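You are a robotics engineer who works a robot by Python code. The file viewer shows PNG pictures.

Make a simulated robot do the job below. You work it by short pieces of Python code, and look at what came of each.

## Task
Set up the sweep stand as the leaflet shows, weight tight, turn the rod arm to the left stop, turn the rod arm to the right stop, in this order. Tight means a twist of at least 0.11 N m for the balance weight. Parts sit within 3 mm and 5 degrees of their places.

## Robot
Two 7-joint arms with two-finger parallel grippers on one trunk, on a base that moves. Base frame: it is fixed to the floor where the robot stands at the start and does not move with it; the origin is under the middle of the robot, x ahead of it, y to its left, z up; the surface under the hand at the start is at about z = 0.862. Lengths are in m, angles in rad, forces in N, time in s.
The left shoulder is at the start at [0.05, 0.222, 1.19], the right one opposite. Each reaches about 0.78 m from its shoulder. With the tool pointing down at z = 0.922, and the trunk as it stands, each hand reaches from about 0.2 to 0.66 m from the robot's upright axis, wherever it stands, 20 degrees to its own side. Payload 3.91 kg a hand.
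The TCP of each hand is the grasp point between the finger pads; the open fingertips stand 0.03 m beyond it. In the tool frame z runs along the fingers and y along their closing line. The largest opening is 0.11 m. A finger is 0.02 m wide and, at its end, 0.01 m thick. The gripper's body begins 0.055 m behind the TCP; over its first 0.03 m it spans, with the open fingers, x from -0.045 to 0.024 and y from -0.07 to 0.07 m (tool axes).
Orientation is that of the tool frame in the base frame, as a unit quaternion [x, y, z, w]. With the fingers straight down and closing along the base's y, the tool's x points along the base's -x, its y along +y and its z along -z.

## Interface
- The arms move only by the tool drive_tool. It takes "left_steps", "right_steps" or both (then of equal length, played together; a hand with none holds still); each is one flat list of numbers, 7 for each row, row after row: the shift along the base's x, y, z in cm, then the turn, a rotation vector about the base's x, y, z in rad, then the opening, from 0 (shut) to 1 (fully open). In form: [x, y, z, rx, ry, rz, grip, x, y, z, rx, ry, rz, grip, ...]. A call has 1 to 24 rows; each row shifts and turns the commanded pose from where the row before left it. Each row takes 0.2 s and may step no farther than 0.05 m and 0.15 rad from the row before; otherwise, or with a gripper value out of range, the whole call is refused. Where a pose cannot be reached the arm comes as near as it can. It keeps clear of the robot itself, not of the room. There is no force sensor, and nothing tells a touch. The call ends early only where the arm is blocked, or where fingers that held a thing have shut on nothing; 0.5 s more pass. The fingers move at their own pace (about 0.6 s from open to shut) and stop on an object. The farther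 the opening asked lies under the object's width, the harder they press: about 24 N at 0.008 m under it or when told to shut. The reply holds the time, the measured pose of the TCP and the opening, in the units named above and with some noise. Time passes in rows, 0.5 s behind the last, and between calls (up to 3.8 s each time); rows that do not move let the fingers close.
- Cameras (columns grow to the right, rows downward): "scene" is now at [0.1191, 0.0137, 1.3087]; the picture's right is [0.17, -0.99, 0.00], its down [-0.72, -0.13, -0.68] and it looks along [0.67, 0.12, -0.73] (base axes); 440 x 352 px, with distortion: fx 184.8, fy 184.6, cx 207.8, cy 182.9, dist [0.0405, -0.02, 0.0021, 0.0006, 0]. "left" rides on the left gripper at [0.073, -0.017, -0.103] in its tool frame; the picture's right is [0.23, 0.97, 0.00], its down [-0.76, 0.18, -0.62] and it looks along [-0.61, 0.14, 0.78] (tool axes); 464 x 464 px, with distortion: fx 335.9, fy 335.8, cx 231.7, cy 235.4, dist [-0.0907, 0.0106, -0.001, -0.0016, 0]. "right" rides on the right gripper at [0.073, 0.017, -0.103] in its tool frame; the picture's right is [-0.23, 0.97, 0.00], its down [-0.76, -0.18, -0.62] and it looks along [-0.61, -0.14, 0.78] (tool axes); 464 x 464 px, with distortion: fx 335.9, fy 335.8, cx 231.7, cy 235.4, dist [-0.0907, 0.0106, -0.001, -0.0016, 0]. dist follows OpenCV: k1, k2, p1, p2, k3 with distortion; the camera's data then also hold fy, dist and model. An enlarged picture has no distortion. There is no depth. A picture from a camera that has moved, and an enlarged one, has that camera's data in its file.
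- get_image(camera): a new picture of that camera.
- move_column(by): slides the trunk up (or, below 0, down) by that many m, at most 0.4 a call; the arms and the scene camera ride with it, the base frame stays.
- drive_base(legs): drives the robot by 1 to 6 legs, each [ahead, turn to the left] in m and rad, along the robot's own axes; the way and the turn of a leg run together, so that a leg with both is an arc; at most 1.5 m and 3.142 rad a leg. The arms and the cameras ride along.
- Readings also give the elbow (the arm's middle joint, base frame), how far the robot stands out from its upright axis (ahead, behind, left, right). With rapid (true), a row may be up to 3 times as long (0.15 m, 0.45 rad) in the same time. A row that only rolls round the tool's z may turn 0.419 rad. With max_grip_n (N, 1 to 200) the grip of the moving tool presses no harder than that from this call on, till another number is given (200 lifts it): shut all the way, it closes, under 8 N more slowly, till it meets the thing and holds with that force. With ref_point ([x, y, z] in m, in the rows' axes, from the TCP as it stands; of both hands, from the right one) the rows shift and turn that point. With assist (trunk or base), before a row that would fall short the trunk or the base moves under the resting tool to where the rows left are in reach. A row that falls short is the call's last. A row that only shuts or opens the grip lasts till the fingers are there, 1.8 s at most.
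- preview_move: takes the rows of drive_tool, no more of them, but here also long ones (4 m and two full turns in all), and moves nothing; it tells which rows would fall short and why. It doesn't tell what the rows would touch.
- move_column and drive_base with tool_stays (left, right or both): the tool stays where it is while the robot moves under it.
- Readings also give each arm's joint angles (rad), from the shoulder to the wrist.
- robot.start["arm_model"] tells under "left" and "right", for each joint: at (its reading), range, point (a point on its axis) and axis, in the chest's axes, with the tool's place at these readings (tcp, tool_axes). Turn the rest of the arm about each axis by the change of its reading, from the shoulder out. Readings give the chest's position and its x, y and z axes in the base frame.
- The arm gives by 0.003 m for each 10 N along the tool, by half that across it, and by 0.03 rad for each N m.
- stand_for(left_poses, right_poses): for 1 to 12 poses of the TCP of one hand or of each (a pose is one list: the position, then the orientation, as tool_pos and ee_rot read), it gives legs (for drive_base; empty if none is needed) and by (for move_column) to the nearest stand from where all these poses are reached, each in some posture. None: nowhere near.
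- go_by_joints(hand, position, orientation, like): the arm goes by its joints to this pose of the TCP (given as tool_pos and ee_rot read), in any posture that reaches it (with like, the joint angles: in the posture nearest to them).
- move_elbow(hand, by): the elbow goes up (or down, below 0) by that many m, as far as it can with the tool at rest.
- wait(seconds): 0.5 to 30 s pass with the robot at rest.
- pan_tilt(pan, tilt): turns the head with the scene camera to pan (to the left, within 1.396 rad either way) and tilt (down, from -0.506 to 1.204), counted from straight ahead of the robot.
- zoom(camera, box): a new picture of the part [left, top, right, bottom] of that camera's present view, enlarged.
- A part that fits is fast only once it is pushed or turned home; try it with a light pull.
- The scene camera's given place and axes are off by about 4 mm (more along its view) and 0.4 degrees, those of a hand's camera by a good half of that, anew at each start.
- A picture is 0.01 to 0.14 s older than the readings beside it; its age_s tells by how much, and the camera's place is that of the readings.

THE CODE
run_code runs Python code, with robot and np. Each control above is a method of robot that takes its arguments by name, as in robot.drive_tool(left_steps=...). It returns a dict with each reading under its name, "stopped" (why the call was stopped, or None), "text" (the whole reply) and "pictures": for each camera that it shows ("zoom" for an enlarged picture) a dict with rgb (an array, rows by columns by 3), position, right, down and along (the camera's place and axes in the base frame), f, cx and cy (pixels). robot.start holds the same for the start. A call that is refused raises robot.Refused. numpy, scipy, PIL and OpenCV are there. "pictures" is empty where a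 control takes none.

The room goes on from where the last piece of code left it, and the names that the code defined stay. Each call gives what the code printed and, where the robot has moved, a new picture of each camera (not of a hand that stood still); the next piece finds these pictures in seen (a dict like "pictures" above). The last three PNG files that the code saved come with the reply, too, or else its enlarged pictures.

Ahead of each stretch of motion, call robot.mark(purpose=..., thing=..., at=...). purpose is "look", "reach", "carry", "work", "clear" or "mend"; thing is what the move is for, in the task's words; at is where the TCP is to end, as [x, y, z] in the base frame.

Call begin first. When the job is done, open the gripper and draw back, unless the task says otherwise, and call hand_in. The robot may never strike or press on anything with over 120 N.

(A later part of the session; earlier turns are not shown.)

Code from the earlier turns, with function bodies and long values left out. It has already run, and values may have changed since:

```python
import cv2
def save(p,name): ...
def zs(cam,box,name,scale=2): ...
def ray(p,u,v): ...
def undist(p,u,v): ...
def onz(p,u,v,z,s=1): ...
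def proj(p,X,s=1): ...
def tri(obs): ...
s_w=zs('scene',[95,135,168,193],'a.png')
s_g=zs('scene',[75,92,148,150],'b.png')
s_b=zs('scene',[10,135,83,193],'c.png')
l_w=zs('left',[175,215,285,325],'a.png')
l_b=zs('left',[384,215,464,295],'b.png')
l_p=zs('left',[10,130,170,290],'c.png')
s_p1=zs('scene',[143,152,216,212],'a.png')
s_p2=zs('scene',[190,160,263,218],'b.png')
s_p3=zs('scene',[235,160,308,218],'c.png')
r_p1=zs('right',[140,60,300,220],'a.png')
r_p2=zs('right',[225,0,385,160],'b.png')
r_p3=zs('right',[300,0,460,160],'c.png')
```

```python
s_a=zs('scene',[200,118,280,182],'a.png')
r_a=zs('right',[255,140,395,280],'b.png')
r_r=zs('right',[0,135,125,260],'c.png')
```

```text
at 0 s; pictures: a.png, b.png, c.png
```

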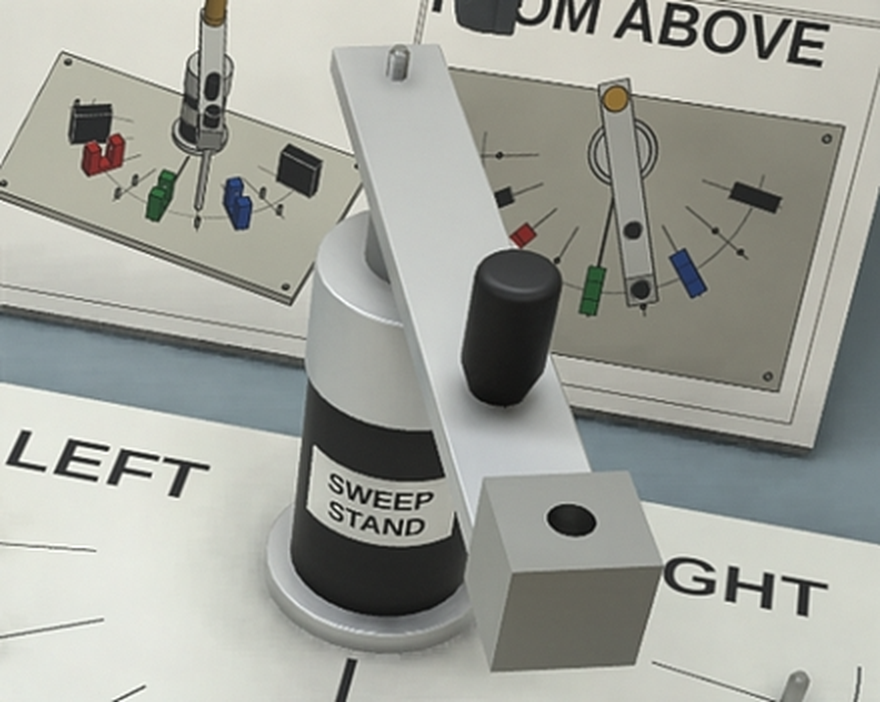

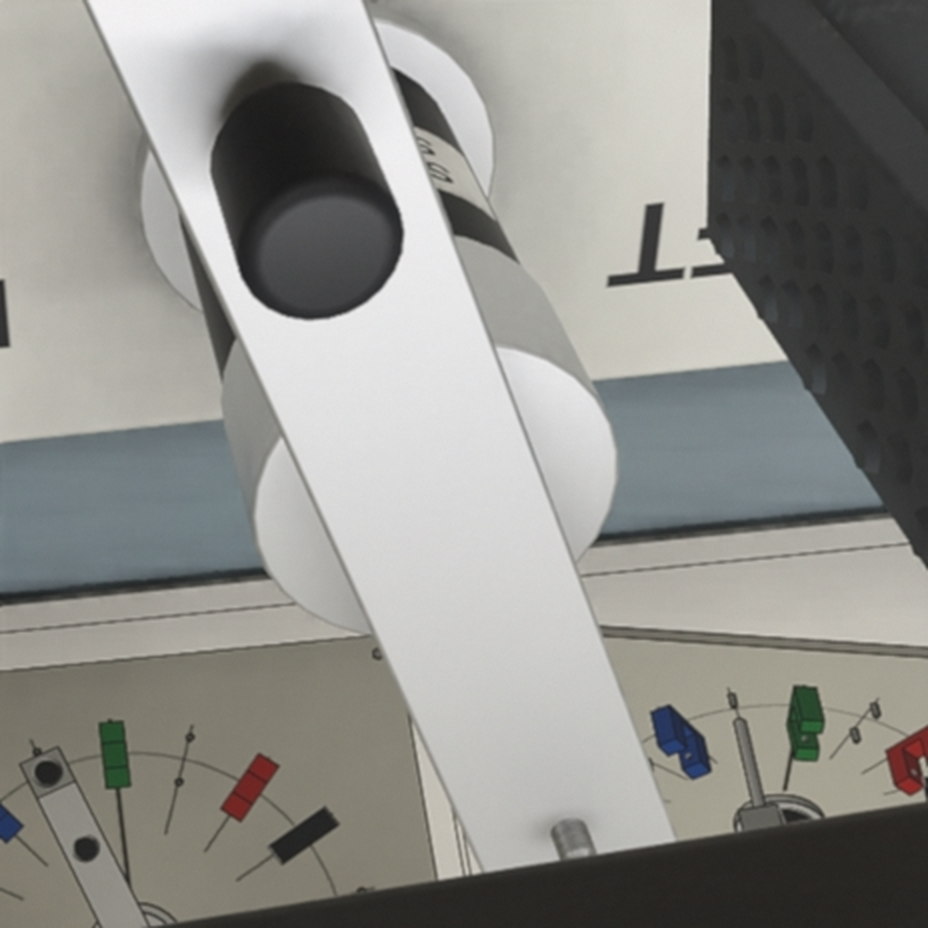

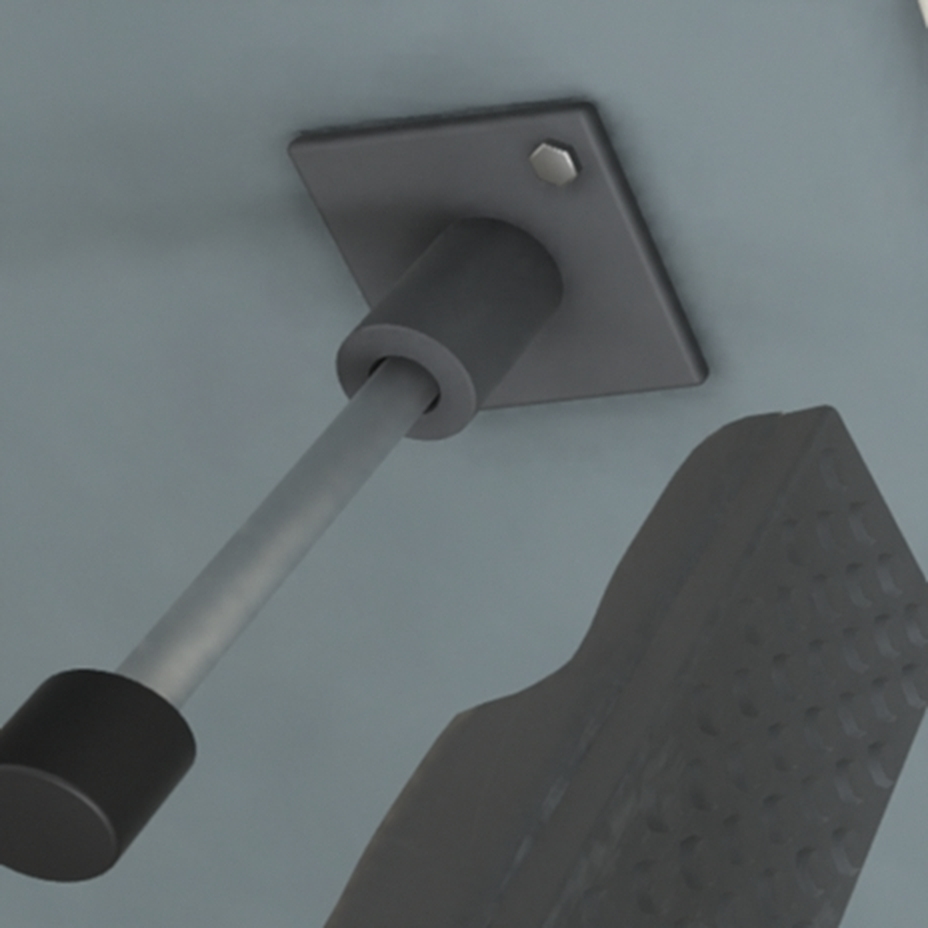

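```python
from scipy.optimize import least_squares
from scipy.spatial.transform import Rotation as Rot
cross=[('scene',s_p1,{-80:(581,176),-60:(583,298),-40:(650,424),-20:(782,532)}),
('scene',s_p2,{-40:(92,341),-20:(229,454),0:(420,527),20:(633,546),40:(830,505),-60:(23,212)}),
('scene',s_p3,{20:(94,546),40:(290,505),60:(436,415),80:(513,293)}),
('right',r_p1,{40:(451,138),60:(325,356),80:(289,578)}),
('right',r_p2,{20:(177,335),0:(434,248),-20:(696,263),-40:(908,379)}),
('right',r_p3,{0:(22,275),-20:(274,291),-40:(478,401),-60:(599,576),-80:(630,779)}),
('left',l_p,{-60:(458,573),-80:(506,713)})]
tops=[('right',r_p1,{(40,1):(378,87),(40,-1):(517,221),(60,1):(235,346),(60,-1):(400,413),(80,1):(202,600),(80,-1):(363,607)}),
('right',r_p2,{(20,1):(142,254),(0,1):(449,146),(0,-1):(444,364),(-20,1):(761,166),(-20,-1):(675,377),(-40,-1):(863,476)}),
('right',r_p3,{(-40,1):(575,330),(-40,-1):(435,493),(-60,1):(711,542),(-60,-1):(544,645),(-80,1):(738,777),(-80,-1):(575,821)}),
('scene',s_p1,{(-80,1):(519,138),(-80,-1):(637,147),(-60,1):(517,275),(-60,-1):(641,254),(-40,1):(590,419),(-40,-1):(704,363),(-20,1):(741,545),(-20,-1):(822,457)}),
('scene',s_p2,{(0,1):(405,553),(0,-1):(437,438),(20,1):(654,575),(20,-1):(624,454)}),
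('scene',s_p3,{(40,1):(343,527),(40,-1):(258,419),(60,1):(511,420),(60,-1):(387,341),(80,1):(596,280),(80,-1):(458,237)})]
def corr(p,e):
    q=dict(p);R=Rot.from_rotvec(e[3:]).as_matrix()
    q['position']=np.array(p['position'])+e[:3]
    for k in('right','down','along'): q[k]=R@np.array(p[k])
    return q
def pt(m,a,dr=0,dz=0):
    th=m[3]+np.radians(a); r=m[4]+dr
    return np.array([m[0]-r*np.cos(th),m[1]-r*np.sin(th),m[2]+dz])
def res(x):
    m=x[:7];E={'scene':x[7:13],'right':x[13:19],'left':x[19:25]};out=[]
    for c,p,d in cross:
        q=corr(p,E[c])
        for a,uv in d.items(): out+=list((proj(q,pt(m,a),2)[0]-uv)/1.0)
    for c,p,d in tops:
        q=corr(p,E[c])
        for (a,s),uv in d.items(): out+=list((proj(q,pt(m,a,s*m[5],m[6]),2)[0]-uv)/1.0)
    for c,(sp,sr) in {'scene':(.003,.005),'right':(.0015,.003),'left':(.0015,.003)}.items():
        out+=list(E[c][:3]/sp)+list(E[c][3:]/sr)
    return np.array(out)
x0=np.zeros(25);x0[:7]=[.56,0,.872,0,.12,.014,.01]
sol=least_squares(res,x0);x=sol.x;print(x[:7],x[7:13],x[13:19],x[19:],np.std(sol.fun))
M0=x[:7].copy();E0={'scene':x[7:13],'right':x[13:19],'left':x[19:25]}
print('sd',np.sqrt(np.diag(np.linalg.inv(sol.jac.T@sol.jac)))[:7])
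S=lambda p:corr(p,E0['scene']);Rr=lambda p:corr(p,E0['right']);L=lambda p:corr(p,E0['left'])
print('hole',tri([(S(s_a),571.5,520,2),(Rr(r_p1),746,195,2),(Rr(r_p2),250,558,2)]))
print('blk c1',tri([(S(s_a),512,573,2),(Rr(r_p2),322,384,2)]))
print('blk c2',tri([(S(s_a),662,566,2),(Rr(r_p2),91,508,2)]))
print('blk c3',tri([(S(s_a),629,471,2),(Rr(r_p2),187,716,2)]))
print('blk c4',tri([(S(s_a),484,477,2),(Rr(r_p2),403,607,2)]))
print('blk low',tri([(S(s_a),492,671,2),(Rr(r_p2),295,340,2)]))
print('handle top',tri([(S(s_a),518,272,2),(Rr(r_a),322,252,2)]))
print('stud base',tri([(S(s_a),397,76,2),(Rr(r_a),568,830,2)]))
print('weight top',tri([(S(s_w),208,320,2),(L(l_w),700,473,2)]))
print('stop top',tri([(S(s_w),473,283,2),(L(l_w),301,519,2)]),tri([(S(s_w),461,252,2),(L(l_w),341,571,2)]))
print('stop bot',tri([(S(s_w),521,412,2),(L(l_w),314,335,2)]),tri([(S(s_w),689,356,2),(L(l_w),89,417,2)]))
print('blue',tri([(S(s_b),132,455,2),(L(l_b),580,428,2)]),tri([(S(s_b),201,452,2),(L(l_b),458,432,2)]),tri([(S(s_b),232,411,2),(L(l_b),426,511,2)]),tri([(S(s_b),234,557,2),(L(l_b),457,254,2)]),tri([(S(s_b),302,553,2),(L(l_b),338,260,2)]),tri([(S(s_b),206,362,2),(L(l_b),498,607,2)]))
s_r=robot.zoom(camera='scene',box=[310,145,390,215])['pictures']['zoom']
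print('rod top',tri([(S(s_r),644,113,2),(Rr(r_r),38,824,2)]))
print('holder top',tri([(S(s_r),374,442,2),(Rr(r_r),405,383,2)]))
print('holder bolt',tri([(S(s_r),236,566,2),(Rr(r_r),553,164,2)]))
```

```text
[ 0.6032  0.0034  0.8627 -0.1076  0.1497  0.018   0.0135] [ 0.0052  0.0008  0.002  -0.0044  0.0063 -0.0008] [-0.0007 -0.0008 -0.0005  0.0032  0.0003 -0.002 ] [-0.0006  0.0006 -0.      0.0009  0.0012  0.0025] 0.6604561279903912
sd [0.0025 0.0014 0.003  0.0024 0.0011 0.0001 0.0002]
hole (array([ 0.4577, -0.0322,  1.0203]), [0.0002, 0.0001, 0.0001])
blk c1 (array([ 0.4396, -0.0204,  1.0199]), [0.0002, 0.0002])
blk c2 (array([ 0.4471, -0.0512,  1.0199]), [0.0, 0.0])
blk c3 (array([ 0.4764, -0.0443,  1.02  ]), [0.0004, 0.0004])
blk c4 (array([ 0.4686, -0.0134,  1.0202]), [0.0002, 0.0002])
blk low (array([ 0.4395, -0.0205,  0.9906]), [0.0003, 0.0003])
handle top (array([ 0.5209, -0.0166,  1.0372]), [0.0, 0.0])
stud base (array([0.6588, 0.0169, 1.0042]), [0.0002, 0.0002])
weight top (array([0.5368, 0.4096, 0.8975]), [0.0002, 0.0002])
stop top (array([0.56  , 0.3402, 0.9023]), [0.0001, 0.0001]) (array([0.5731, 0.3503, 0.9012]), [0.0001, 0.0001])
stop bot (array([0.5598, 0.3403, 0.8524]), [0.0002, 0.0002]) (array([0.5922, 0.3005, 0.8522]), [0.0003, 0.0003])
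blue (array([0.4394, 0.6626, 0.8964]), [0.0001, 0.0001]) (array([0.444 , 0.6467, 0.896 ]), [0.0001, 0.0001]) (array([0.459 , 0.6514, 0.8957]), [0.0001, 0.0001]) (array([0.4392, 0.6636, 0.8572]), [0.0002, 0.0002]) (array([0.4443, 0.6472, 0.8568]), [0.0, 0.0]) (array([0.4736, 0.6724, 0.8965]), [0.0004, 0.0004])
rod top (array([ 0.5401, -0.3122,  1.0207]), [0.0002, 0.0002])
holder top (array([ 0.5394, -0.312 ,  0.8991]), [0.0001, 0.0001])
holder bolt (array([ 0.5204, -0.288 ,  0.8588]), [0.0002, 0.0002])
at 0 s; pictures: 026_zoom.png
```

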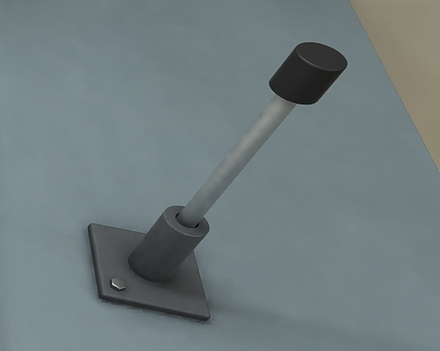

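```python
ZT=0.853
print('green bot',onz(S(s_g),516,280,ZT,2),onz(S(s_g),560,271,ZT,2))
print('green top',[onz(S(s_g),u,v,ZT+.04,2) for u,v in [(480,188),(527,178),(505,129),(461,136)]])
print('stop2 bot',[onz(S(s_g),u,v,ZT,2) for u,v in [(292,543),(342,546),(406,466)]])
print('stop2 top',[onz(S(s_g),u,v,ZT+.05,2) for u,v in [(235,419),(283,421),(349,346),(305,343)]])
print('red bot',[onz(S(s_b),u,v,ZT,2) for u,v in [(726,307),(609,353)]])
print('red top',[onz(S(s_b),u,v,ZT+.04,2) for u,v in [(583,199),(640,179),(653,204),(597,227)]])
def q_down(yaw,tilt=None):
    R=Rot.from_rotvec([0,0,yaw])*Rot.from_quat([0,1,0,0])
    if tilt is not None: R=Rot.from_rotvec(tilt)*R
    return R.as_quat()
for a in (-60,-40,0,40,80): print(a,pt(M0,a),np.degrees(M0[3])+a)
```

```text
green bot [0.9088 0.6009 0.853 ] [0.919  0.5868 0.853 ]
green top [array([0.9066, 0.6001, 0.893 ]), array([0.9179, 0.5859, 0.893 ]), array([0.957 , 0.6161, 0.893 ]), array([0.9478, 0.6307, 0.893 ])]
stop2 bot [array([0.719 , 0.5863, 0.853 ]), array([0.7204, 0.5679, 0.853 ]), array([0.772 , 0.5726, 0.853 ])]
stop2 top [array([0.7179, 0.5834, 0.903 ]), array([0.7195, 0.5668, 0.903 ]), array([0.7689, 0.5715, 0.903 ]), array([0.768 , 0.5879, 0.903 ])]
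red bot [array([0.5606, 0.6054, 0.853 ]), array([0.5355, 0.6261, 0.853 ])]
red top [array([0.5587, 0.6269, 0.893 ]), array([0.5702, 0.6169, 0.893 ]), array([0.5602, 0.6051, 0.893 ]), array([0.5478, 0.6138, 0.893 ])]
-60 [0.5427 0.1403 0.8627] -66.16584112855234
-40 [0.4995 0.1114 0.8627] -46.165841128552344
0 [0.4543 0.0195 0.8627] -6.165841128552342
40 [ 0.4788 -0.08    0.8627] 33.834158871447656
80 [ 0.5615 -0.1404  0.8627] 73.83415887144766
at 0 s; pictures: none, as the robot has not moved
```

```python
sc=robot.start['pictures']['scene']
print('edge',[onz(S(sc),u,v,ZT) for u,v in [(3,183),(150,223),(300,268),(438,303)]])
print('legs',[onz(S(sc),u,v,0) for u,v in [(297,326),(116,265),(99,260)]])
print('wheel',[onz(S(sc),175,338,z) for z in (0.05,0.1,0.15)])
g1=zs('scene',[230,0,380,130],'a.png')
g2=zs('scene',[0,220,330,352],'b.png')
g3=zs('scene',[0,70,110,190],'c.png')
```

```text
edge [array([0.4209, 0.7472, 0.853 ]), array([0.3595, 0.2171, 0.853 ]), array([ 0.3084, -0.1737,  0.853 ]), array([ 0.2846, -0.4507,  0.853 ])]
legs [array([ 0.3297, -0.457 ,  0.    ]), array([0.4574, 0.6974, 0.    ]), array([0.4692, 0.8283, 0.    ])]
wheel [array([0.1613, 0.1892, 0.05  ]), array([0.1599, 0.1823, 0.1   ]), array([0.1584, 0.1754, 0.15  ])]
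at 0 s; pictures: a.png, b.png, c.png
```

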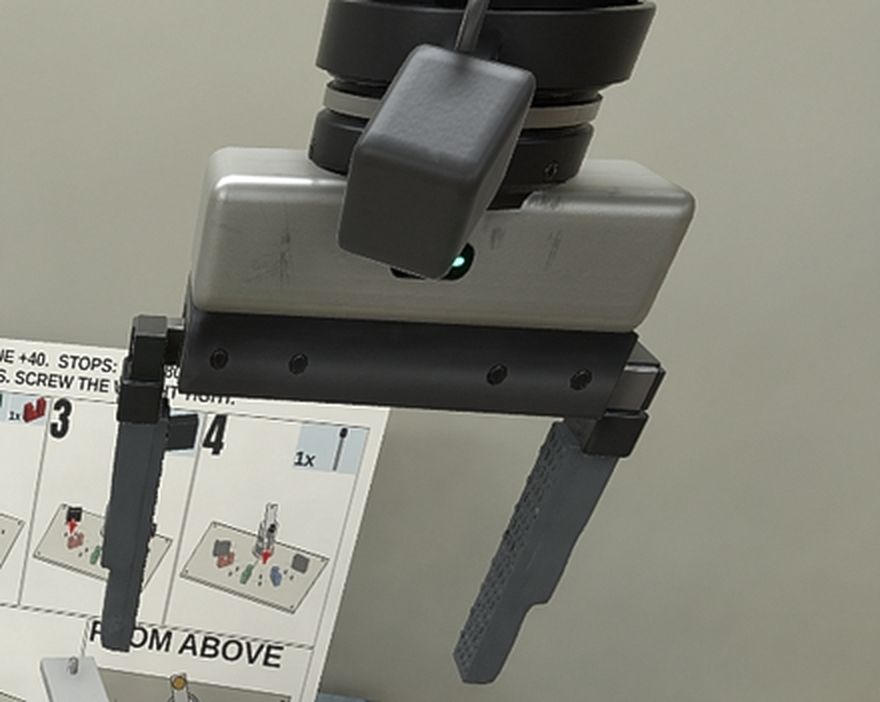

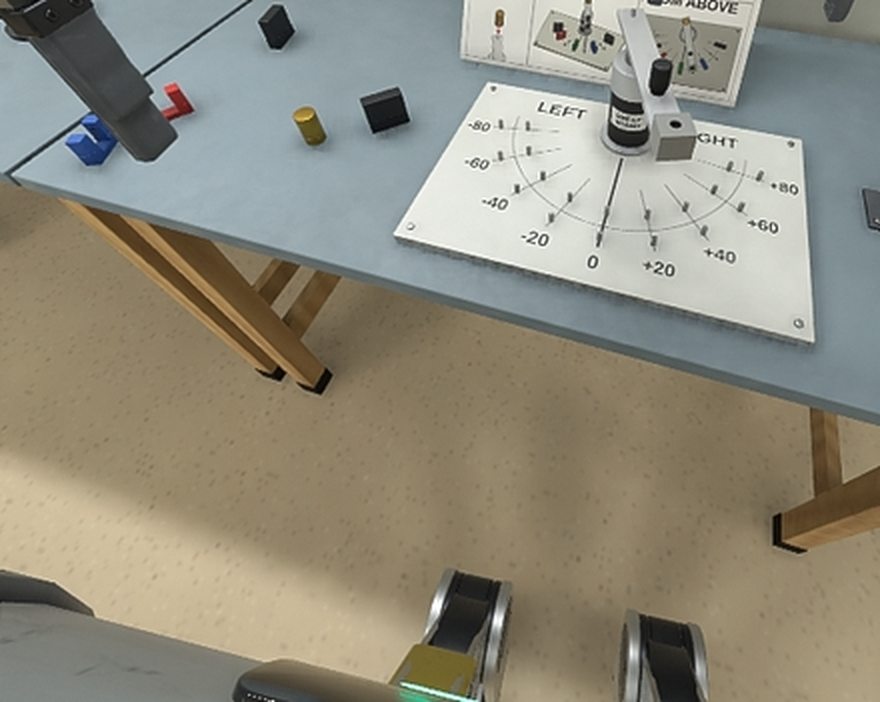

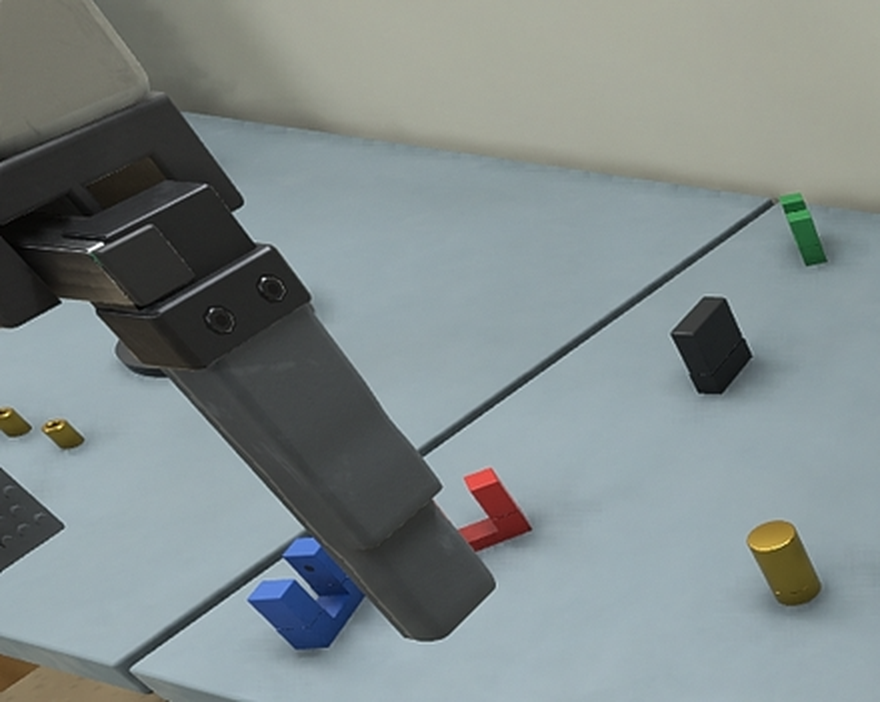

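```python
g4=zs('scene',[0,60,30,220],'a.png')
g5=zs('scene',[40,330,440,352],'b.png')
P=[list(np.r_[0.932,0.608,0.9,q_down(np.radians(37))]),list(np.r_[0.5615,-0.14,0.92,q_down(np.radians(-16))]),list(np.r_[0.467,0.663,0.9,q_down(np.radians(17))])]
print(robot.stand_for(left_poses=P)['text'])
print(robot.stand_for(left_poses=P[:1])['text'])
t=np.radians(45)*np.array([np.sin(np.radians(37)),-np.cos(np.radians(37)),0])
P[0]=list(np.r_[0.915,0.595,0.89,q_down(np.radians(37),t)])
print(Rot.from_quat(P[0][3:]).as_matrix())
print(robot.stand_for(left_poses=P)['text'])
print(robot.stand_for(left_poses=P[:1])['text'])
```

```text
legs: None
by: None
legs: None
by: None
[[-0.5647 -0.6018  0.5647]
 [-0.4255  0.7986  0.4255]
 [-0.7071 -0.     -0.7071]]
legs: [[0.0, 0.983], [0.2704, 0.0], [0.0, -2.03]]
by: -0.1
legs: [[0.0, 0.927], [0.375, 0.0], [0.0, -1.189]]
by: -0.1
at 0 s; pictures: scene, a.png, b.png
```

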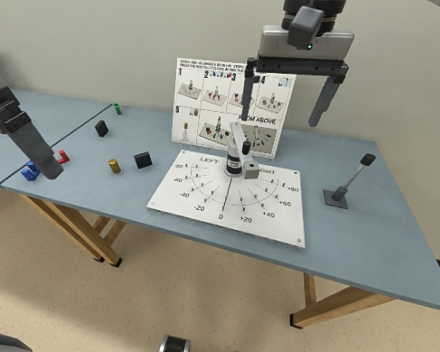

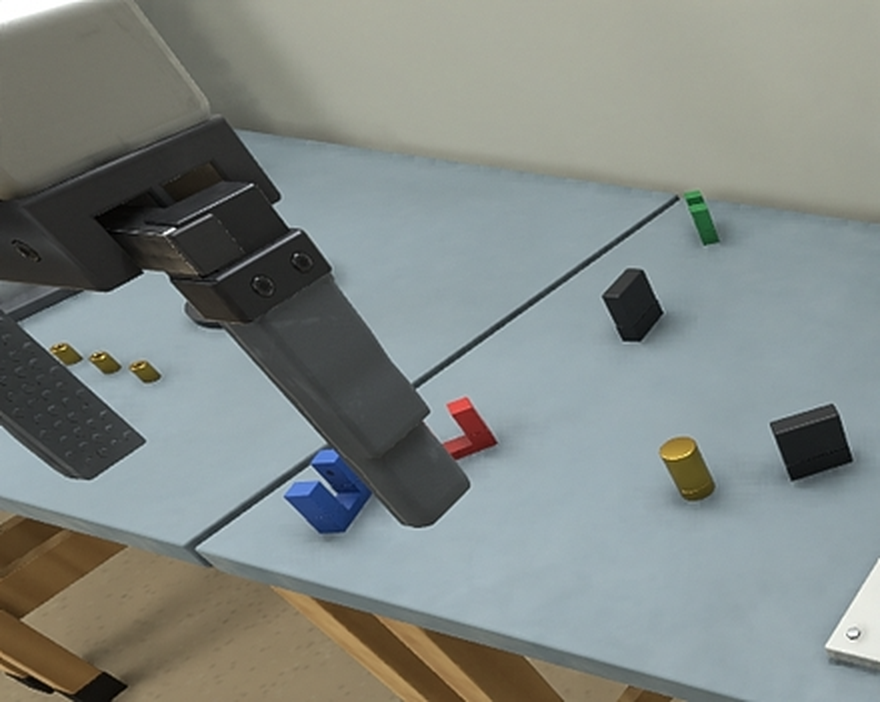

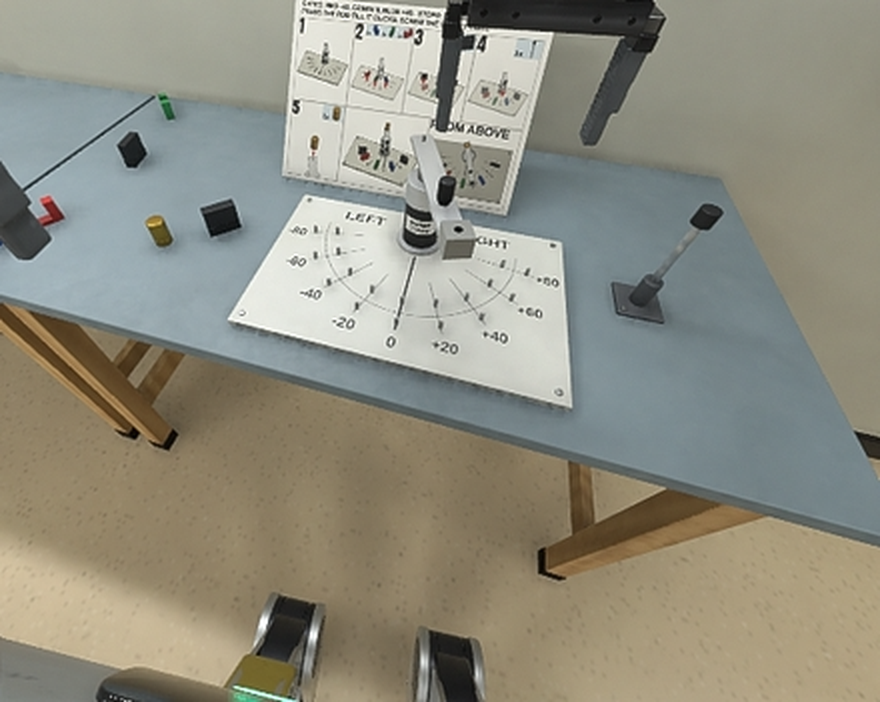

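```python
for p in ([0.75,0.2,0.92],[0.8,0.2,0.92],[0.85,0.2,0.92],[0.9,0.2,0.92],[0.95,0.2,0.92],[1.0,0.2,0.92],[0.3,1.2,0.92],[-0.9,0.6,0.92],[-1.4,0.6,0.92]):
    r=robot.stand_for(left_poses=[list(np.r_[p,q_down(0)])]); print(p,r['legs'],r['by'])
AM=robot.start['arm_model']
def fk(hand,q,full=False):
    m=AM[hand];R=np.eye(3);t=np.zeros(3);pts=[];axs=[]
    for i in range(7):
        a=np.array(m['axis'][i]);a/=np.linalg.norm(a);p=np.array(m['point'][i])
        pts.append(R@p+t);axs.append(R@a)
        Ri=cv2.Rodrigues(a*(q[i]-m['at'][i]))[0]
        t=R@(p-Ri@p)+t;R=R@Ri
    T=np.array(m['tool_axes']).T
    if full: return R@np.array(m['tcp'])+t,R@T,np.array(pts),np.array(axs)
    return R@np.array(m['tcp'])+t,R@T
def ik(hand,p,Rt,q0,it=150,center=0.3):
    lo,hi=np.array(AM[hand]['range']).T;q=np.array(q0,float)
    for k in range(it):
        x,R,pts,axs=fk(hand,q,True)
        e=np.r_[p-x,0.3*Rot.from_matrix(Rt@R.T).as_rotvec()]
        J=np.vstack([np.cross(axs,x-pts).T,0.3*axs.T])
        Ji=J.T@np.linalg.inv(J@J.T+1e-4*np.eye(6))
        g=np.exp(-(q-lo)/.15)-np.exp(-(hi-q)/.15)
        dq=Ji@e+(np.eye(7)-np.linalg.pinv(J)@J)@g*center*(k<it-15)
        dq*=min(1,0.3/max(1e-9,np.abs(dq).max()))
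        q=np.clip(q+dq,lo,hi)
        if np.linalg.norm(e)<1e-4 and np.abs(dq).max()<2e-3: break
    return q,np.linalg.norm(e),np.minimum(q-lo,hi-q).min()
def tochest(st,p,R):
    Rb=Rot.from_rotvec([0,0,st[2]]).as_matrix()
    return Rb.T@(np.array(p)-np.array([st[0],st[1],st[3]])),Rb.T@R
x,R,pts,axs=fk('left',np.zeros(7),True);print(x,R,pts,axs)
```

```text
[0.75, 0.2, 0.92] [[0.15, 0.0], [0.0, -0.524]] 0.0
[0.8, 0.2, 0.92] [[0.0, 0.983], [0.2704, 0.0], [0.0, -2.03]] 0.0
[0.85, 0.2, 0.92] [[0.0, 0.983], [0.2704, 0.0], [0.0, -2.03]] -0.1
[0.9, 0.2, 0.92] [[0.0, 0.983], [0.2704, 0.0], [0.0, -2.03]] -0.1
[0.95, 0.2, 0.92] None None
[1.0, 0.2, 0.92] None None
[0.3, 1.2, 0.92] [[0.0, 1.293], [0.546, 0.0], [0.0, -1.293]] 0.0
[-0.9, 0.6, 0.92] [[0.0, -0.675], [-0.4802, 0.0], [0.0, 1.199]] 0.0
[-1.4, 0.6, 0.92] [[0.0, 0.066], [-1.1275, 0.0], [0.0, 0.457]] -0.1
[ 0.0499  0.2221 -0.7756] [[-1.     -0.     -0.0001]
 [-0.      1.      0.0001]
 [ 0.0001  0.0001 -1.    ]] [[ 0.05    0.1578  0.    ]
 [ 0.05    0.2222  0.    ]
 [ 0.0499  0.2222 -0.0893]
 [ 0.07    0.2222 -0.2976]
 [ 0.05    0.2221 -0.3898]
 [ 0.0499  0.2221 -0.5856]
 [ 0.0499  0.2221 -0.6406]] [[ 0.     -1.      0.    ]
 [ 1.      0.     -0.0001]
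 [ 0.0001 -0.0001  1.    ]
 [-0.     -1.     -0.0001]
 [ 0.     -0.0001  1.    ]
 [-0.     -1.     -0.0001]
 [ 0.0001 -0.0001  1.    ]]
at 0 s; pictures: scene
```

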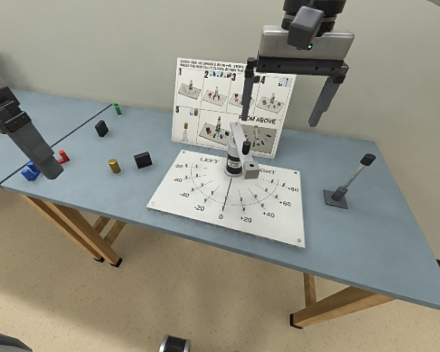

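```python
def Rz(a): return Rot.from_rotvec([0,0,np.radians(a)]).as_matrix()
def Ry(a): return Rot.from_rotvec([0,np.radians(a),0]).as_matrix()
RD=np.diag([-1.,1,-1])
def tool(yaw,tilt=0,roll=0):
    "fingers point down, leaning by tilt toward heading yaw; roll (CCW from above) 180 = camera on top"
    return Rz(yaw)@Ry(-tilt)@Rz(roll)@RD
def u2(a): return np.array([np.cos(np.radians(a)),np.sin(np.radians(a)),0])
print('leaflet bottom',[onz(S(sc),u,v,ZT) for u,v in [(171,141),(274,159)]])
lb=onz(S(sc),171,141,ZT);n=u2(-6.17+90)
o,d=ray(S(sc),*undist(sc,177,58));print('leaflet top',o+d*((lb-o)@n)/(d@n))
qL=np.array(robot.start['left_joint angles']);qR=np.array(robot.start['right_joint angles'])
def gp(c,a,z): return np.r_[c[:2],z]-0.026*u2(a)
def test(st,items,hand='left',q0=None):
    for nm,p,R in items:
        pc,Rc=tochest(st,p,R);best=None
        for q7 in(-2,0,2):
            q=(qL if hand=='left' else qR).copy() if q0 is None else np.array(q0,float);q[6]=q7
            r=ik(hand,pc,Rc,q)
            sc_=r[2]-100*r[1]
            if best is None or sc_>best[0]: best=(sc_,r)
        q,e,m=best[1];pts=fk(hand,q,True)[2]
        print('%-14s'%nm,q.round(2),'err %.3f marg %.2f'%(e,m),'wrist',pts[5].round(2),'elb',pts[3].round(2),'ext %.3f'%np.linalg.norm(pts[5]-pts[1]))
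G=(0.16,0.11,-0.7,1.15);W=(0.08,0.03,-0.25,1.15)
test(G,[('green pick %d'%r,gp([.932,.608],37,.885),tool(37,45,r)) for r in(0,180)])
it=[]
for r in(0,180):
    it+=[('green put %d'%r,gp(pt(M0,0),-6.2,.895),tool(-6.2,45,r)),('blue pick',gp([.467,.663],17,.885),tool(17,45,r)),('blue put',gp(pt(M0,40),33.8,.895),tool(33.8,45,r)),
    ('red pick',[.5456,.628,.895],tool(50.5,0,r)),('red put',pt(M0,-40,0,.04),tool(43.8,0,r)),
    ('stop2 pick',[.735,.577,.89],tool(5,45,r)),('stop2 put',pt(M0,-60,0.01,.04),tool(-66,45,r)),
    ('stop1 pick',[.582,.325,.90],tool(-51,0,r)),('stop1 put',pt(M0,80,0,.045),tool(73.8,0,r)),('weight',[.537,.41,.9],tool(0,0,r))]
test(W,it)
test(W,[('stud %d'%y,[.659,.017,1.05],tool(y)) for y in(0,90,180,270)])
test(W,[('rod',[.54,-.312,1.02],tool(0)),('socket',[.458,-.032,1.2],tool(0)),('socket',[.458,-.032,1.05],tool(0))],'right')
```

```text
leaflet bottom [array([0.7453, 0.2781, 0.853 ]), array([ 0.701 , -0.1415,  0.853 ])]
leaflet top [0.894  0.2621 1.1137]
green pick 0   [ 0.88  1.57 -1.5   0.87 -1.92  0.54 -2.04] err 0.000 marg 0.83 wrist [ 0.23  0.72 -0.13] elb [ 0.07  0.52 -0.01] ext 0.548
green pick 180 [ 0.76  1.57 -1.38  0.87 -1.92  0.54  1.1 ] err 0.000 marg 0.83 wrist [ 0.23  0.72 -0.13] elb [ 0.07  0.52 -0.01] ext 0.548
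green put 0    [-1.15  2.57  0.9   2.5  -2.48  1.71 -0.52] err 0.209 marg 0.00 wrist [ 0.24  0.13 -0.05] elb [0.29 0.37 0.09] ext 0.223
blue pick      [ 0.9   2.11 -1.84  1.66 -2.22 -0.11 -2.2 ] err 0.000 marg 0.46 wrist [ 0.08  0.63 -0.13] elb [-0.06  0.49  0.08] ext 0.425
blue put       [-1.15  2.57  1.13  1.98 -1.78  1.77 -0.08] err 0.379 marg 0.00 wrist [0.39 0.11 0.01] elb [0.29 0.37 0.1 ] ext 0.355
red pick       [ 0.65  1.52 -0.84  0.94 -1.5   1.4  -2.61] err 0.000 marg 0.39 wrist [ 0.3   0.69 -0.06] elb [ 0.08  0.52 -0.02] ext 0.540
red put        [-1.06  2.5   0.73  2.03 -1.39  0.95 -0.98] err 0.000 marg 0.07 wrist [ 0.39  0.18 -0.06] elb [0.27 0.39 0.11] ext 0.343
stop2 pick     [ 0.74  1.26 -0.83  0.86 -1.54  0.6   2.9 ] err 0.000 marg 0.10 wrist [ 0.37  0.65 -0.13] elb [ 0.13  0.5  -0.07] ext 0.548
stop2 put      [-0.83  2.16  0.17  2.11 -2.28 -0.06 -2.48] err 0.000 marg 0.32 wrist [ 0.33  0.33 -0.11] elb [0.19 0.47 0.1 ] ext 0.324
stop1 pick     [-0.76  2.26  0.13  1.71 -1.05  0.84  2.76] err 0.000 marg 0.24 wrist [ 0.41  0.41 -0.06] elb [0.2  0.45 0.13] ext 0.414
stop1 put      [-1.15  2.57  1.1   1.42 -1.24  1.12 -0.39] err 0.296 marg 0.00 wrist [0.52 0.19 0.06] elb [0.29 0.37 0.1 ] ext 0.470
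weight         [ 0.21  1.58 -0.41  1.78 -1.6   1.37 -2.68] err 0.000 marg 0.32 wrist [ 0.35  0.48 -0.06] elb [ 0.07  0.52 -0.  ] ext 0.400
green put 180  [-1.15  2.57  0.9   2.5  -2.48  1.71  2.62] err 0.209 marg 0.00 wrist [ 0.24  0.13 -0.05] elb [0.29 0.37 0.09] ext 0.223
blue pick      [ 0.74  2.09 -1.78  1.66 -1.87 -0.19  0.67] err 0.000 marg 0.48 wrist [ 0.08  0.63 -0.13] elb [-0.04  0.49  0.09] ext 0.425
blue put       [-1.15  2.57  1.14  1.98 -1.78  1.78  3.  ] err 0.367 marg 0.00 wrist [0.39 0.11 0.02] elb [0.29 0.37 0.1 ] ext 0.354
red pick       [ 0.68  1.52 -0.87  0.94 -1.49  1.4   0.53] err 0.000 marg 0.61 wrist [ 0.3   0.69 -0.06] elb [ 0.08  0.52 -0.02] ext 0.540
red put        [-1.06  2.5   0.73  2.03 -1.39  0.95  2.17] err 0.000 marg 0.07 wrist [ 0.39  0.18 -0.06] elb [0.27 0.39 0.11] ext 0.344
stop2 pick     [ 0.61  1.21 -0.56  0.87 -1.67  0.67 -0.24] err 0.000 marg 0.83 wrist [ 0.37  0.65 -0.13] elb [ 0.13  0.5  -0.08] ext 0.548
stop2 put      [-0.82  2.21  0.13  2.11 -1.96 -0.1   0.37] err 0.000 marg 0.33 wrist [ 0.33  0.33 -0.11] elb [0.19 0.46 0.11] ext 0.323
stop1 pick     [-0.79  2.16  0.24  1.72 -1.17  0.93 -0.32] err 0.000 marg 0.36 wrist [ 0.41  0.41 -0.06] elb [0.18 0.47 0.11] ext 0.413
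stop1 put      [-1.15  2.57  1.1   1.42 -1.24  1.12  2.75] err 0.296 marg 0.00 wrist [0.52 0.19 0.06] elb [0.29 0.37 0.1 ] ext 0.470
weight         [-0.15  1.63 -0.1   1.78 -1.56  1.31  0.46] err 0.000 marg 0.69 wrist [ 0.35  0.48 -0.06] elb [0.07 0.52 0.01] ext 0.400
stud 0         [-1.15  2.57  1.22  1.12 -1.17  1.52 -2.19] err 0.129 marg 0.00 wrist [0.55 0.25 0.12] elb [0.29 0.37 0.1 ] ext 0.517
stud 90        [-1.15  2.57  1.22  1.12 -1.17  1.52 -0.62] err 0.129 marg 0.00 wrist [0.55 0.25 0.12] elb [0.29 0.37 0.1 ] ext 0.517
stud 180       [-1.15  2.57  1.22  1.12 -1.17  1.52  0.95] err 0.129 marg 0.00 wrist [0.55 0.25 0.12] elb [0.29 0.37 0.1 ] ext 0.517
stud 270       [-1.15  2.57  1.22  1.12 -1.17  1.52  2.52] err 0.129 marg 0.00 wrist [0.55 0.25 0.12] elb [0.29 0.37 0.1 ] ext 0.517
rod            [ 1.79  0.64 -1.73  1.34 -1.39  1.58 -2.71] err 0.000 marg 0.29 wrist [ 0.53 -0.22  0.06] elb [ 0.29 -0.38  0.05] ext 0.484
socket         [ 2.35  0.09 -1.79  1.35 -0.78  1.64 -2.19] err 0.000 marg 0.37 wrist [0.38 0.03 0.24] elb [ 0.26 -0.23  0.21] ext 0.482
socket         [ 1.94  0.16 -1.69  1.64 -1.21  1.49 -1.94] err 0.000 marg 0.51 wrist [0.38 0.03 0.09] elb [ 0.33 -0.25  0.1 ] ext 0.428
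at 0 s; pictures: none, as the robot has not moved
```

```python
def test(st,items,hand='left',show=True):
    worst=9
    for nm,p,R in items:
        pc,Rc=tochest(st,p,R);best=None
        for q7 in(-2,0.5,2.5):
            q=np.array([1.5,.6,-1.4,1.4,-1.3,1.4,q7])
            r=ik(hand,pc,Rc,q,it=80)
            sc_=r[2]-100*r[1]
            if best is None or sc_>best[0]: best=(sc_,r)
            if sc_>0.3: break
        q,e,m=best[1];pts=fk(hand,q,True)[2]
        if show: print('%-14s'%nm,q.round(2),'err %.3f marg %.2f'%(e,m),'wrist',pts[5].round(2),'elb',pts[3].round(2),'ext %.3f'%np.linalg.norm(pts[5]-pts[1]))
for W in [(0.08,0.03,-0.25,1.16),(0.05,0.0,-0.3,1.16),(0.06,0.15,-0.6,1.16)]:
    print(W)
    test(W,it[10:])
    test(W,[('stud %d'%y,[.659,.017,1.05],tool(y)) for y in(0,270)])
```

```text
(0.08, 0.03, -0.25, 1.16)
green put 180  [ 1.66  0.21 -2.22  2.36 -2.51  1.68  2.47] err 0.000 marg 0.16 wrist [ 0.21  0.06 -0.13] elb [0.34 0.27 0.01] ext 0.261
blue pick      [ 1.33  2.17 -2.    1.64 -1.23  0.16 -0.26] err 0.000 marg 0.39 wrist [ 0.08  0.63 -0.14] elb [-0.1   0.48  0.03] ext 0.428
blue put       [ 1.59 -0.25 -2.03  1.52 -1.91  1.8   2.64] err 0.000 marg 0.15 wrist [ 0.31 -0.13 -0.13] elb [ 0.33  0.13 -0.  ] ext 0.453
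red pick       [ 1.31  1.52 -1.61  0.93 -1.4   1.33  0.52] err 0.000 marg 0.68 wrist [ 0.3   0.69 -0.07] elb [ 0.08  0.52 -0.01] ext 0.541
red put        [ 1.48  0.87 -1.7   2.02 -1.71  1.42  2.18] err 0.000 marg 0.49 wrist [ 0.39  0.18 -0.07] elb [ 0.26  0.44 -0.02] ext 0.345
stop2 pick     [ 1.07  1.29 -1.41  0.84 -1.23  0.47 -0.3 ] err 0.000 marg 0.81 wrist [ 0.37  0.65 -0.14] elb [ 0.14  0.5  -0.05] ext 0.551
stop2 put      [ 1.12  1.37 -1.53  2.1  -1.65  0.5  -0.28] err 0.000 marg 0.42 wrist [ 0.33  0.33 -0.12] elb [ 0.12  0.51 -0.03] ext 0.327
stop1 pick     [ 1.43  1.31 -1.64  1.71 -1.63  1.38 -0.23] err 0.000 marg 0.63 wrist [ 0.41  0.41 -0.07] elb [ 0.15  0.5  -0.01] ext 0.415
stop1 put      [ 1.5  -0.05 -1.69  0.98 -1.56  1.43  2.57] err 0.000 marg 0.36 wrist [ 0.51 -0.05 -0.06] elb [ 0.35  0.19 -0.02] ext 0.535
weight         [ 1.38  1.57 -1.61  1.77 -1.62  1.35  0.46] err 0.000 marg 0.66 wrist [ 0.35  0.48 -0.07] elb [ 0.07  0.52 -0.  ] ext 0.402
stud 0         [ 1.85  0.32 -1.83  1.04 -1.26  1.57 -2.21] err 0.000 marg 0.44 wrist [0.56 0.13 0.08] elb [0.33 0.3  0.08] ext 0.528
stud 270       [ 1.87  0.31 -1.87  1.04 -1.22  1.55  2.5 ] err 0.000 marg 0.46 wrist [0.56 0.13 0.08] elb [0.33 0.3  0.08] ext 0.528
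(0.05, 0.0, -0.3, 1.16)
green put 180  [ 1.64  0.46 -2.26  2.42 -2.64  1.64  2.37] err 0.000 marg 0.10 wrist [ 0.22  0.11 -0.13] elb [0.32 0.34 0.01] ext 0.245
blue pick      [ 1.54  2.16 -2.05  1.44 -1.12  0.31 -0.46] err 0.000 marg 0.40 wrist [ 0.07  0.67 -0.14] elb [-0.1   0.48 -0.  ] ext 0.466
blue put       [ 1.65 -0.1  -2.09  1.63 -1.9   1.73  2.66] err 0.000 marg 0.27 wrist [ 0.33 -0.07 -0.13] elb [0.34 0.18 0.01] ext 0.430
red pick       [ 1.26  1.34 -1.56  0.43 -1.34  1.39  0.25] err 0.000 marg 0.40 wrist [ 0.29  0.75 -0.07] elb [ 0.13  0.51 -0.03] ext 0.581
red put        [ 1.47  1.02 -1.68  1.99 -1.7   1.41  2.05] err 0.000 marg 0.53 wrist [ 0.4   0.24 -0.07] elb [ 0.22  0.46 -0.02] ext 0.353
stop2 pick     [ 1.16  1.03 -1.62  0.14 -0.6   0.7  -0.89] err 0.001 marg 0.10 wrist [ 0.36  0.7  -0.14] elb [ 0.21  0.47 -0.07] ext 0.587
stop2 put      [ 1.08  1.47 -1.49  2.   -1.36  0.5  -0.59] err 0.000 marg 0.52 wrist [ 0.33  0.39 -0.12] elb [ 0.1   0.52 -0.02] ext 0.351
stop1 pick     [ 1.42  1.36 -1.62  1.57 -1.6   1.38 -0.37] err 0.000 marg 0.63 wrist [ 0.41  0.47 -0.07] elb [ 0.13  0.51 -0.01] ext 0.443
stop1 put      [ 1.51  0.11 -1.69  1.06 -1.56  1.43  2.53] err 0.000 marg 0.47 wrist [ 0.53  0.02 -0.06] elb [ 0.35  0.24 -0.02] ext 0.526
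weight         [ 1.36  1.59 -1.6   1.61 -1.58  1.34  0.32] err 0.000 marg 0.67 wrist [ 0.34  0.54 -0.07] elb [ 0.06  0.52 -0.  ] ext 0.435
stud 0         [ 1.85  0.43 -1.84  1.   -1.28  1.58 -2.3 ] err 0.000 marg 0.43 wrist [0.58 0.2  0.08] elb [0.32 0.33 0.07] ext 0.533
stud 270       [ 1.86  0.42 -1.87  1.   -1.25  1.57  2.41] err 0.000 marg 0.44 wrist [0.58 0.2  0.08] elb [0.32 0.33 0.07] ext 0.534
(0.06, 0.15, -0.6, 1.16)
green put 180  [ 1.66  0.22 -2.16  2.18 -2.29  1.71  2.58] err 0.000 marg 0.30 wrist [ 0.26  0.04 -0.13] elb [0.34 0.27 0.02] ext 0.306
blue pick      [ 1.34  2.57 -2.16  2.   -2.68  0.15  1.14] err 0.061 marg 0.00 wrist [-0.02  0.53 -0.15] elb [-0.19  0.4   0.04] ext 0.350
blue put       [ 1.59 -0.2  -2.08  1.2  -1.78  1.77  2.59] err 0.000 marg 0.20 wrist [ 0.42 -0.1  -0.13] elb [ 0.34  0.15 -0.01] ext 0.506
red pick       [ 1.33  2.08 -1.75  1.48 -1.41  1.2   0.84] err 0.000 marg 0.49 wrist [ 0.13  0.67 -0.08] elb [-0.07  0.49  0.03] ext 0.460
red put        [ 1.47  0.97 -1.69  2.04 -1.71  1.42  2.44] err 0.000 marg 0.48 wrist [ 0.38  0.22 -0.07] elb [ 0.23  0.46 -0.02] ext 0.341
stop2 pick     [ 1.35  1.81 -1.9   1.39 -1.91  0.31  0.64] err 0.000 marg 0.66 wrist [ 0.21  0.65 -0.14] elb [-0.    0.52  0.  ] ext 0.476
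stop2 put      [ 1.05  1.52 -1.53  2.26 -2.3   0.48  0.52] err 0.000 marg 0.26 wrist [ 0.28  0.34 -0.12] elb [ 0.08  0.52 -0.02] ext 0.287
stop1 pick     [ 1.39  1.59 -1.63  1.95 -1.66  1.34  0.07] err 0.000 marg 0.57 wrist [ 0.33  0.44 -0.07] elb [ 0.06  0.52 -0.  ] ext 0.363
stop1 put      [ 1.49  0.03 -1.68  0.74 -1.54  1.44  2.59] err 0.000 marg 0.41 wrist [ 0.58  0.04 -0.06] elb [ 0.35  0.21 -0.03] ext 0.561
weight         [ 1.32  1.91 -1.64  2.06 -1.64  1.27  0.77] err 0.000 marg 0.45 wrist [ 0.25  0.48 -0.07] elb [-0.03  0.51  0.02] ext 0.335
stud 0         [ 1.87  0.51 -1.86  1.06 -1.28  1.58 -2.03] err 0.000 marg 0.43 wrist [0.57 0.23 0.08] elb [0.31 0.35 0.07] ext 0.526
stud 270       [ 1.9   0.5  -1.94  1.06 -1.22  1.54  2.67] err 0.000 marg 0.33 wrist [0.57 0.23 0.08] elb [0.31 0.35 0.08] ext 0.526
at 0 s; pictures: none, as the robot has not moved
```

```python
for W in [(0.08,0.075,-0.36,1.17)]:
    print(W)
    test(W,it[10:])
    test(W,[('stud %d'%y,[.659,.017,1.05],tool(y)) for y in(0,270)])
    test(W,[('rod',[.54,-.312,1.035],tool(-30)),('rod up',[.54,-.312,1.2],tool(-30)),('socket',[.458,-.032,1.2],tool(0)),('socket',[.458,-.032,1.05],tool(0))]+[('handle',pt(M0,a,-.065,.18),tool(0)) for a in(-55,20,75)],'right')
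G=(0.17,0.16,-0.36,1.19)
test(G,[('green pick %d'%r,gp([.932,.608],37,.885),tool(37,45,r)) for r in(0,180)])

from scipy.spatial.transform import Slerp
CMD={h:[np.array(robot.start[h+'_tool_pos']),Rot.from_quat(robot.start[h+'_ee_rot']).as_matrix(),1.0] for h in('left','right')}
LAST=dict(robot.start)
def mkrows(start,wps,step=0.04,turn=0.13,n=None,smooth=0):
    "wps: list of (p,R,grip). returns rows (n x 7) along the polyline; corners rounded by smooth"
    P=[start[0]]+[np.array(w[0],float) for w in wps];Rs=[start[1]]+[w[1] for w in wps];Gs=[start[2]]+[w[2] for w in wps]
    t=[0]
    for i in range(len(wps)):
        t.append(t[-1]+max(np.linalg.norm(P[i+1]-P[i])/step,Rot.from_matrix(Rs[i+1]@Rs[i].T).magnitude()/turn,1e-3))
    if n is None: n=max(1,int(np.ceil(t[-1])))
    ts=np.linspace(0,t[-1],n+1);ts[-1]=t[-1];P=np.array(P)
    pp=np.stack([np.interp(ts,t,P[:,k]) for k in range(3)],1)
    for _ in range(smooth): pp[1:-1]=0.25*pp[:-2]+0.5*pp[1:-1]+0.25*pp[2:]
    rr=Slerp(t,Rot.from_matrix(Rs))(ts);gg=np.interp(ts,t,Gs)
    return np.array([np.r_[100*(pp[i+1]-pp[i]),(rr[i+1]*rr[i].inv()).as_rotvec(),gg[i+1]] for i in range(n)])
def flat(r): return [float(round(v,5)) for v in np.asarray(r).ravel()]
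def via(st,p,R,now):
    pc,Rc=tochest(st,p,R);Rb=Rot.from_rotvec([0,0,now[2]]).as_matrix()
    return Rb@pc+np.array([now[0],now[1],now[3]]),Rb@Rc
NOW=(0,0,0,1.191)
pg,Rg=via(G,gp([.932,.608],37,.885),tool(37,45,180),NOW);print(pg)
for mid in (-70,110):
    rows=mkrows(CMD['left'],[([0.27,0.5,1.12],tool(58,20,mid-58),.5),(pg-Rg[:,2]*0.1+[0,0,.05],Rg,.5),(pg,Rg,.5)],n=24)
    print(robot.preview_move(left_steps=flat(rows))['text'])
```

```text
(0.08, 0.075, -0.36, 1.17)
green put 180  [ 1.62  0.15 -2.2   2.27 -2.43  1.71  2.54] err 0.000 marg 0.24 wrist [ 0.21  0.04 -0.14] elb [0.35 0.25 0.  ] ext 0.283
blue pick      [ 1.28  2.32 -2.09  1.79 -2.29  0.05  0.81] err 0.000 marg 0.25 wrist [ 0.03  0.59 -0.15] elb [-0.14  0.45  0.04] ext 0.397
blue put       [ 1.54 -0.27 -2.03  1.38 -1.9   1.81  2.63] err 0.000 marg 0.13 wrist [ 0.33 -0.14 -0.14] elb [ 0.33  0.13 -0.02] ext 0.478
red pick       [ 1.3   1.74 -1.68  1.21 -1.39  1.24  0.68] err 0.000 marg 0.77 wrist [ 0.24  0.68 -0.08] elb [0.02 0.52 0.01] ext 0.505
red put        [ 1.46  0.87 -1.71  2.04 -1.74  1.4   2.31] err 0.000 marg 0.48 wrist [ 0.38  0.18 -0.08] elb [ 0.26  0.44 -0.03] ext 0.341
stop2 pick     [ 0.63  1.49 -1.07  1.12 -1.49  0.36  0.07] err 0.000 marg 1.08 wrist [ 0.32  0.64 -0.15] elb [ 0.08  0.52 -0.03] ext 0.518
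stop2 put      [ 1.07  1.4  -1.55  2.17 -1.97  0.45  0.07] err 0.000 marg 0.34 wrist [ 0.31  0.33 -0.13] elb [ 0.11  0.51 -0.03] ext 0.309
stop1 pick     [ 1.4   1.4  -1.64  1.83 -1.66  1.34 -0.09] err 0.000 marg 0.66 wrist [ 0.38  0.41 -0.08] elb [ 0.12  0.51 -0.01] ext 0.390
stop1 put      [ 1.48 -0.05 -1.69  0.9  -1.57  1.42  2.6 ] err 0.000 marg 0.35 wrist [ 0.53 -0.03 -0.07] elb [ 0.34  0.19 -0.03] ext 0.545
weight         [ 1.34  1.68 -1.63  1.91 -1.65  1.29  0.6 ] err 0.000 marg 0.60 wrist [ 0.31  0.47 -0.08] elb [0.04 0.52 0.  ] ext 0.371
stud 0         [ 1.84  0.38 -1.82  1.09 -1.28  1.55 -2.11] err 0.000 marg 0.45 wrist [0.56 0.15 0.07] elb [0.33 0.31 0.07] ext 0.522
stud 270       [ 1.87  0.37 -1.88  1.09 -1.23  1.53  2.59] err 0.000 marg 0.41 wrist [0.56 0.15 0.07] elb [0.32 0.31 0.08] ext 0.522
rod            [ 1.79  0.49 -1.8   1.1  -1.34  1.55 -2.39] err 0.000 marg 0.46 wrist [ 0.57 -0.2   0.06] elb [ 0.32 -0.34  0.06] ext 0.520
rod up         [ 2.14  0.28 -2.06  0.72 -0.98  1.78 -2.61] err 0.000 marg 0.22 wrist [ 0.57 -0.2   0.22] elb [ 0.3  -0.29  0.15] ext 0.562
socket         [ 2.29  0.09 -1.78  1.36 -0.85  1.62 -2.29] err 0.000 marg 0.39 wrist [0.39 0.03 0.22] elb [ 0.28 -0.23  0.19] ext 0.480
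socket         [ 1.88  0.16 -1.69  1.62 -1.27  1.49 -2.07] err 0.000 marg 0.52 wrist [0.39 0.03 0.07] elb [ 0.33 -0.25  0.09] ext 0.432
handle         [ 1.75 -0.4  -1.62  0.68 -1.37  1.62 -2.38] err 0.022 marg 0.00 wrist [0.46 0.16 0.07] elb [ 0.31 -0.09  0.05] ext 0.565
handle         [ 1.81 -0.01 -1.69  1.27 -1.31  1.53 -2.24] err 0.000 marg 0.39 wrist [0.44 0.07 0.06] elb [ 0.34 -0.2   0.07] ext 0.495
handle         [ 1.77 -0.01 -1.7   1.   -1.33  1.57 -2.5 ] err 0.000 marg 0.39 wrist [0.51 0.03 0.06] elb [ 0.34 -0.2   0.06] ext 0.533
green pick 0   [ 1.24  0.99 -1.7   0.74 -2.2   0.7  -1.9 ] err 0.000 marg 0.66 wrist [ 0.47  0.55 -0.17] elb [ 0.22  0.46 -0.06] ext 0.560
green pick 180 [ 1.22  0.99 -1.66  0.74 -2.22  0.71  1.24] err 0.000 marg 0.64 wrist [ 0.47  0.55 -0.17] elb [ 0.22  0.46 -0.06] ext 0.560
[0.5414 0.6658 0.886 ]
left hand would fall short: row 5, 6, 7, 8, 9, 10, 11, 12, 13, 14, 15, 16, 17, 18, 19, 20, 21, 22, 23, 24 (row 5: joint 6, 7 at its end (1 is at the shoulder); short by 0.004 m and 0.017 rad; another posture of the arm reaches the last pose; with assist the robot looks for a place from which the rows are in reach)
every row is in reach
at 0 s; pictures: scene
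```

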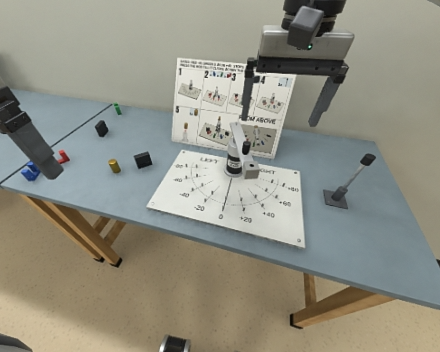

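```python
def longrows(start,wps):
    rows=[];p,R=start[0],start[1]
    for w in wps:
        rows.append(np.r_[100*(np.array(w[0])-p),Rot.from_matrix(w[1]@R.T).as_rotvec(),w[2]]);p,R=np.array(w[0]),w[1]
    return np.array(rows)
for W in [(0.08,0.075,-0.36,1.191),(0.07,0.06,-0.36,1.191)]:
    V=lambda p,R:via(W,p,R,NOW)+(0.3,)
    wl=[([0.27,0.5,1.12],tool(58,20,52),.5),(pg-Rg[:,2]*0.1+[0,0,.05],Rg,.5),(pg,Rg,.5),(pg+[-.08,-.2,.15],tool(45,45,180),.3),
    V(gp(pt(M0,0),-6.2,.915)+[0,0.12,0.03],tool(-6.2,45,180)),V(gp(pt(M0,0),-6.2,.915),tool(-6.2,45,180)),V(gp(pt(M0,0),-6.2,.89),tool(-6.2,45,180)),V(gp(pt(M0,0),-6.2,.935)-[.045,0,0],tool(-6.2,45,180)),
    V([.39,.4,.98],tool(10,45,180)),V(gp([.467,.663],17,.885),tool(17,45,180)),V([.40,.4,.97],tool(0,45,180)),V([.38,.1,.94],tool(-15,45,180)),V([.39,-.06,.93],tool(0,45,180)),V(gp(pt(M0,40),33.8,.915),tool(33.8,45,180)),V(gp(pt(M0,40),33.8,.89),tool(33.8,45,180)),V(gp(pt(M0,40),33.8,.935)-u2(33.8)*.045,tool(33.8,45,180))]
    wr=[(np.array([.47,-.3,1.15]),tool(0),1)]*len(wl)
    print(robot.preview_move(left_steps=flat(longrows(CMD['left'],wl)),right_steps=flat(longrows(CMD['right'],wr)))['text'])
```

```text
left hand would fall short: row 5, 6, 9, 10, 11, 12 (row 5: joint 4 at its end (1 is at the shoulder); short by 0.151 m and 0.244 rad; another posture of the arm reaches the last pose; with assist the robot looks for a place from which the rows are in reach)
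left hand would fall short: row 5, 6, 9, 10, 11, 12, 13 (row 5: joint 4 at its end (1 is at the shoulder); short by 0.137 m and 0.227 rad; another posture of the arm reaches the last pose; with assist the robot looks for a place from which the rows are in reach)
at 0 s; pictures: scene
```

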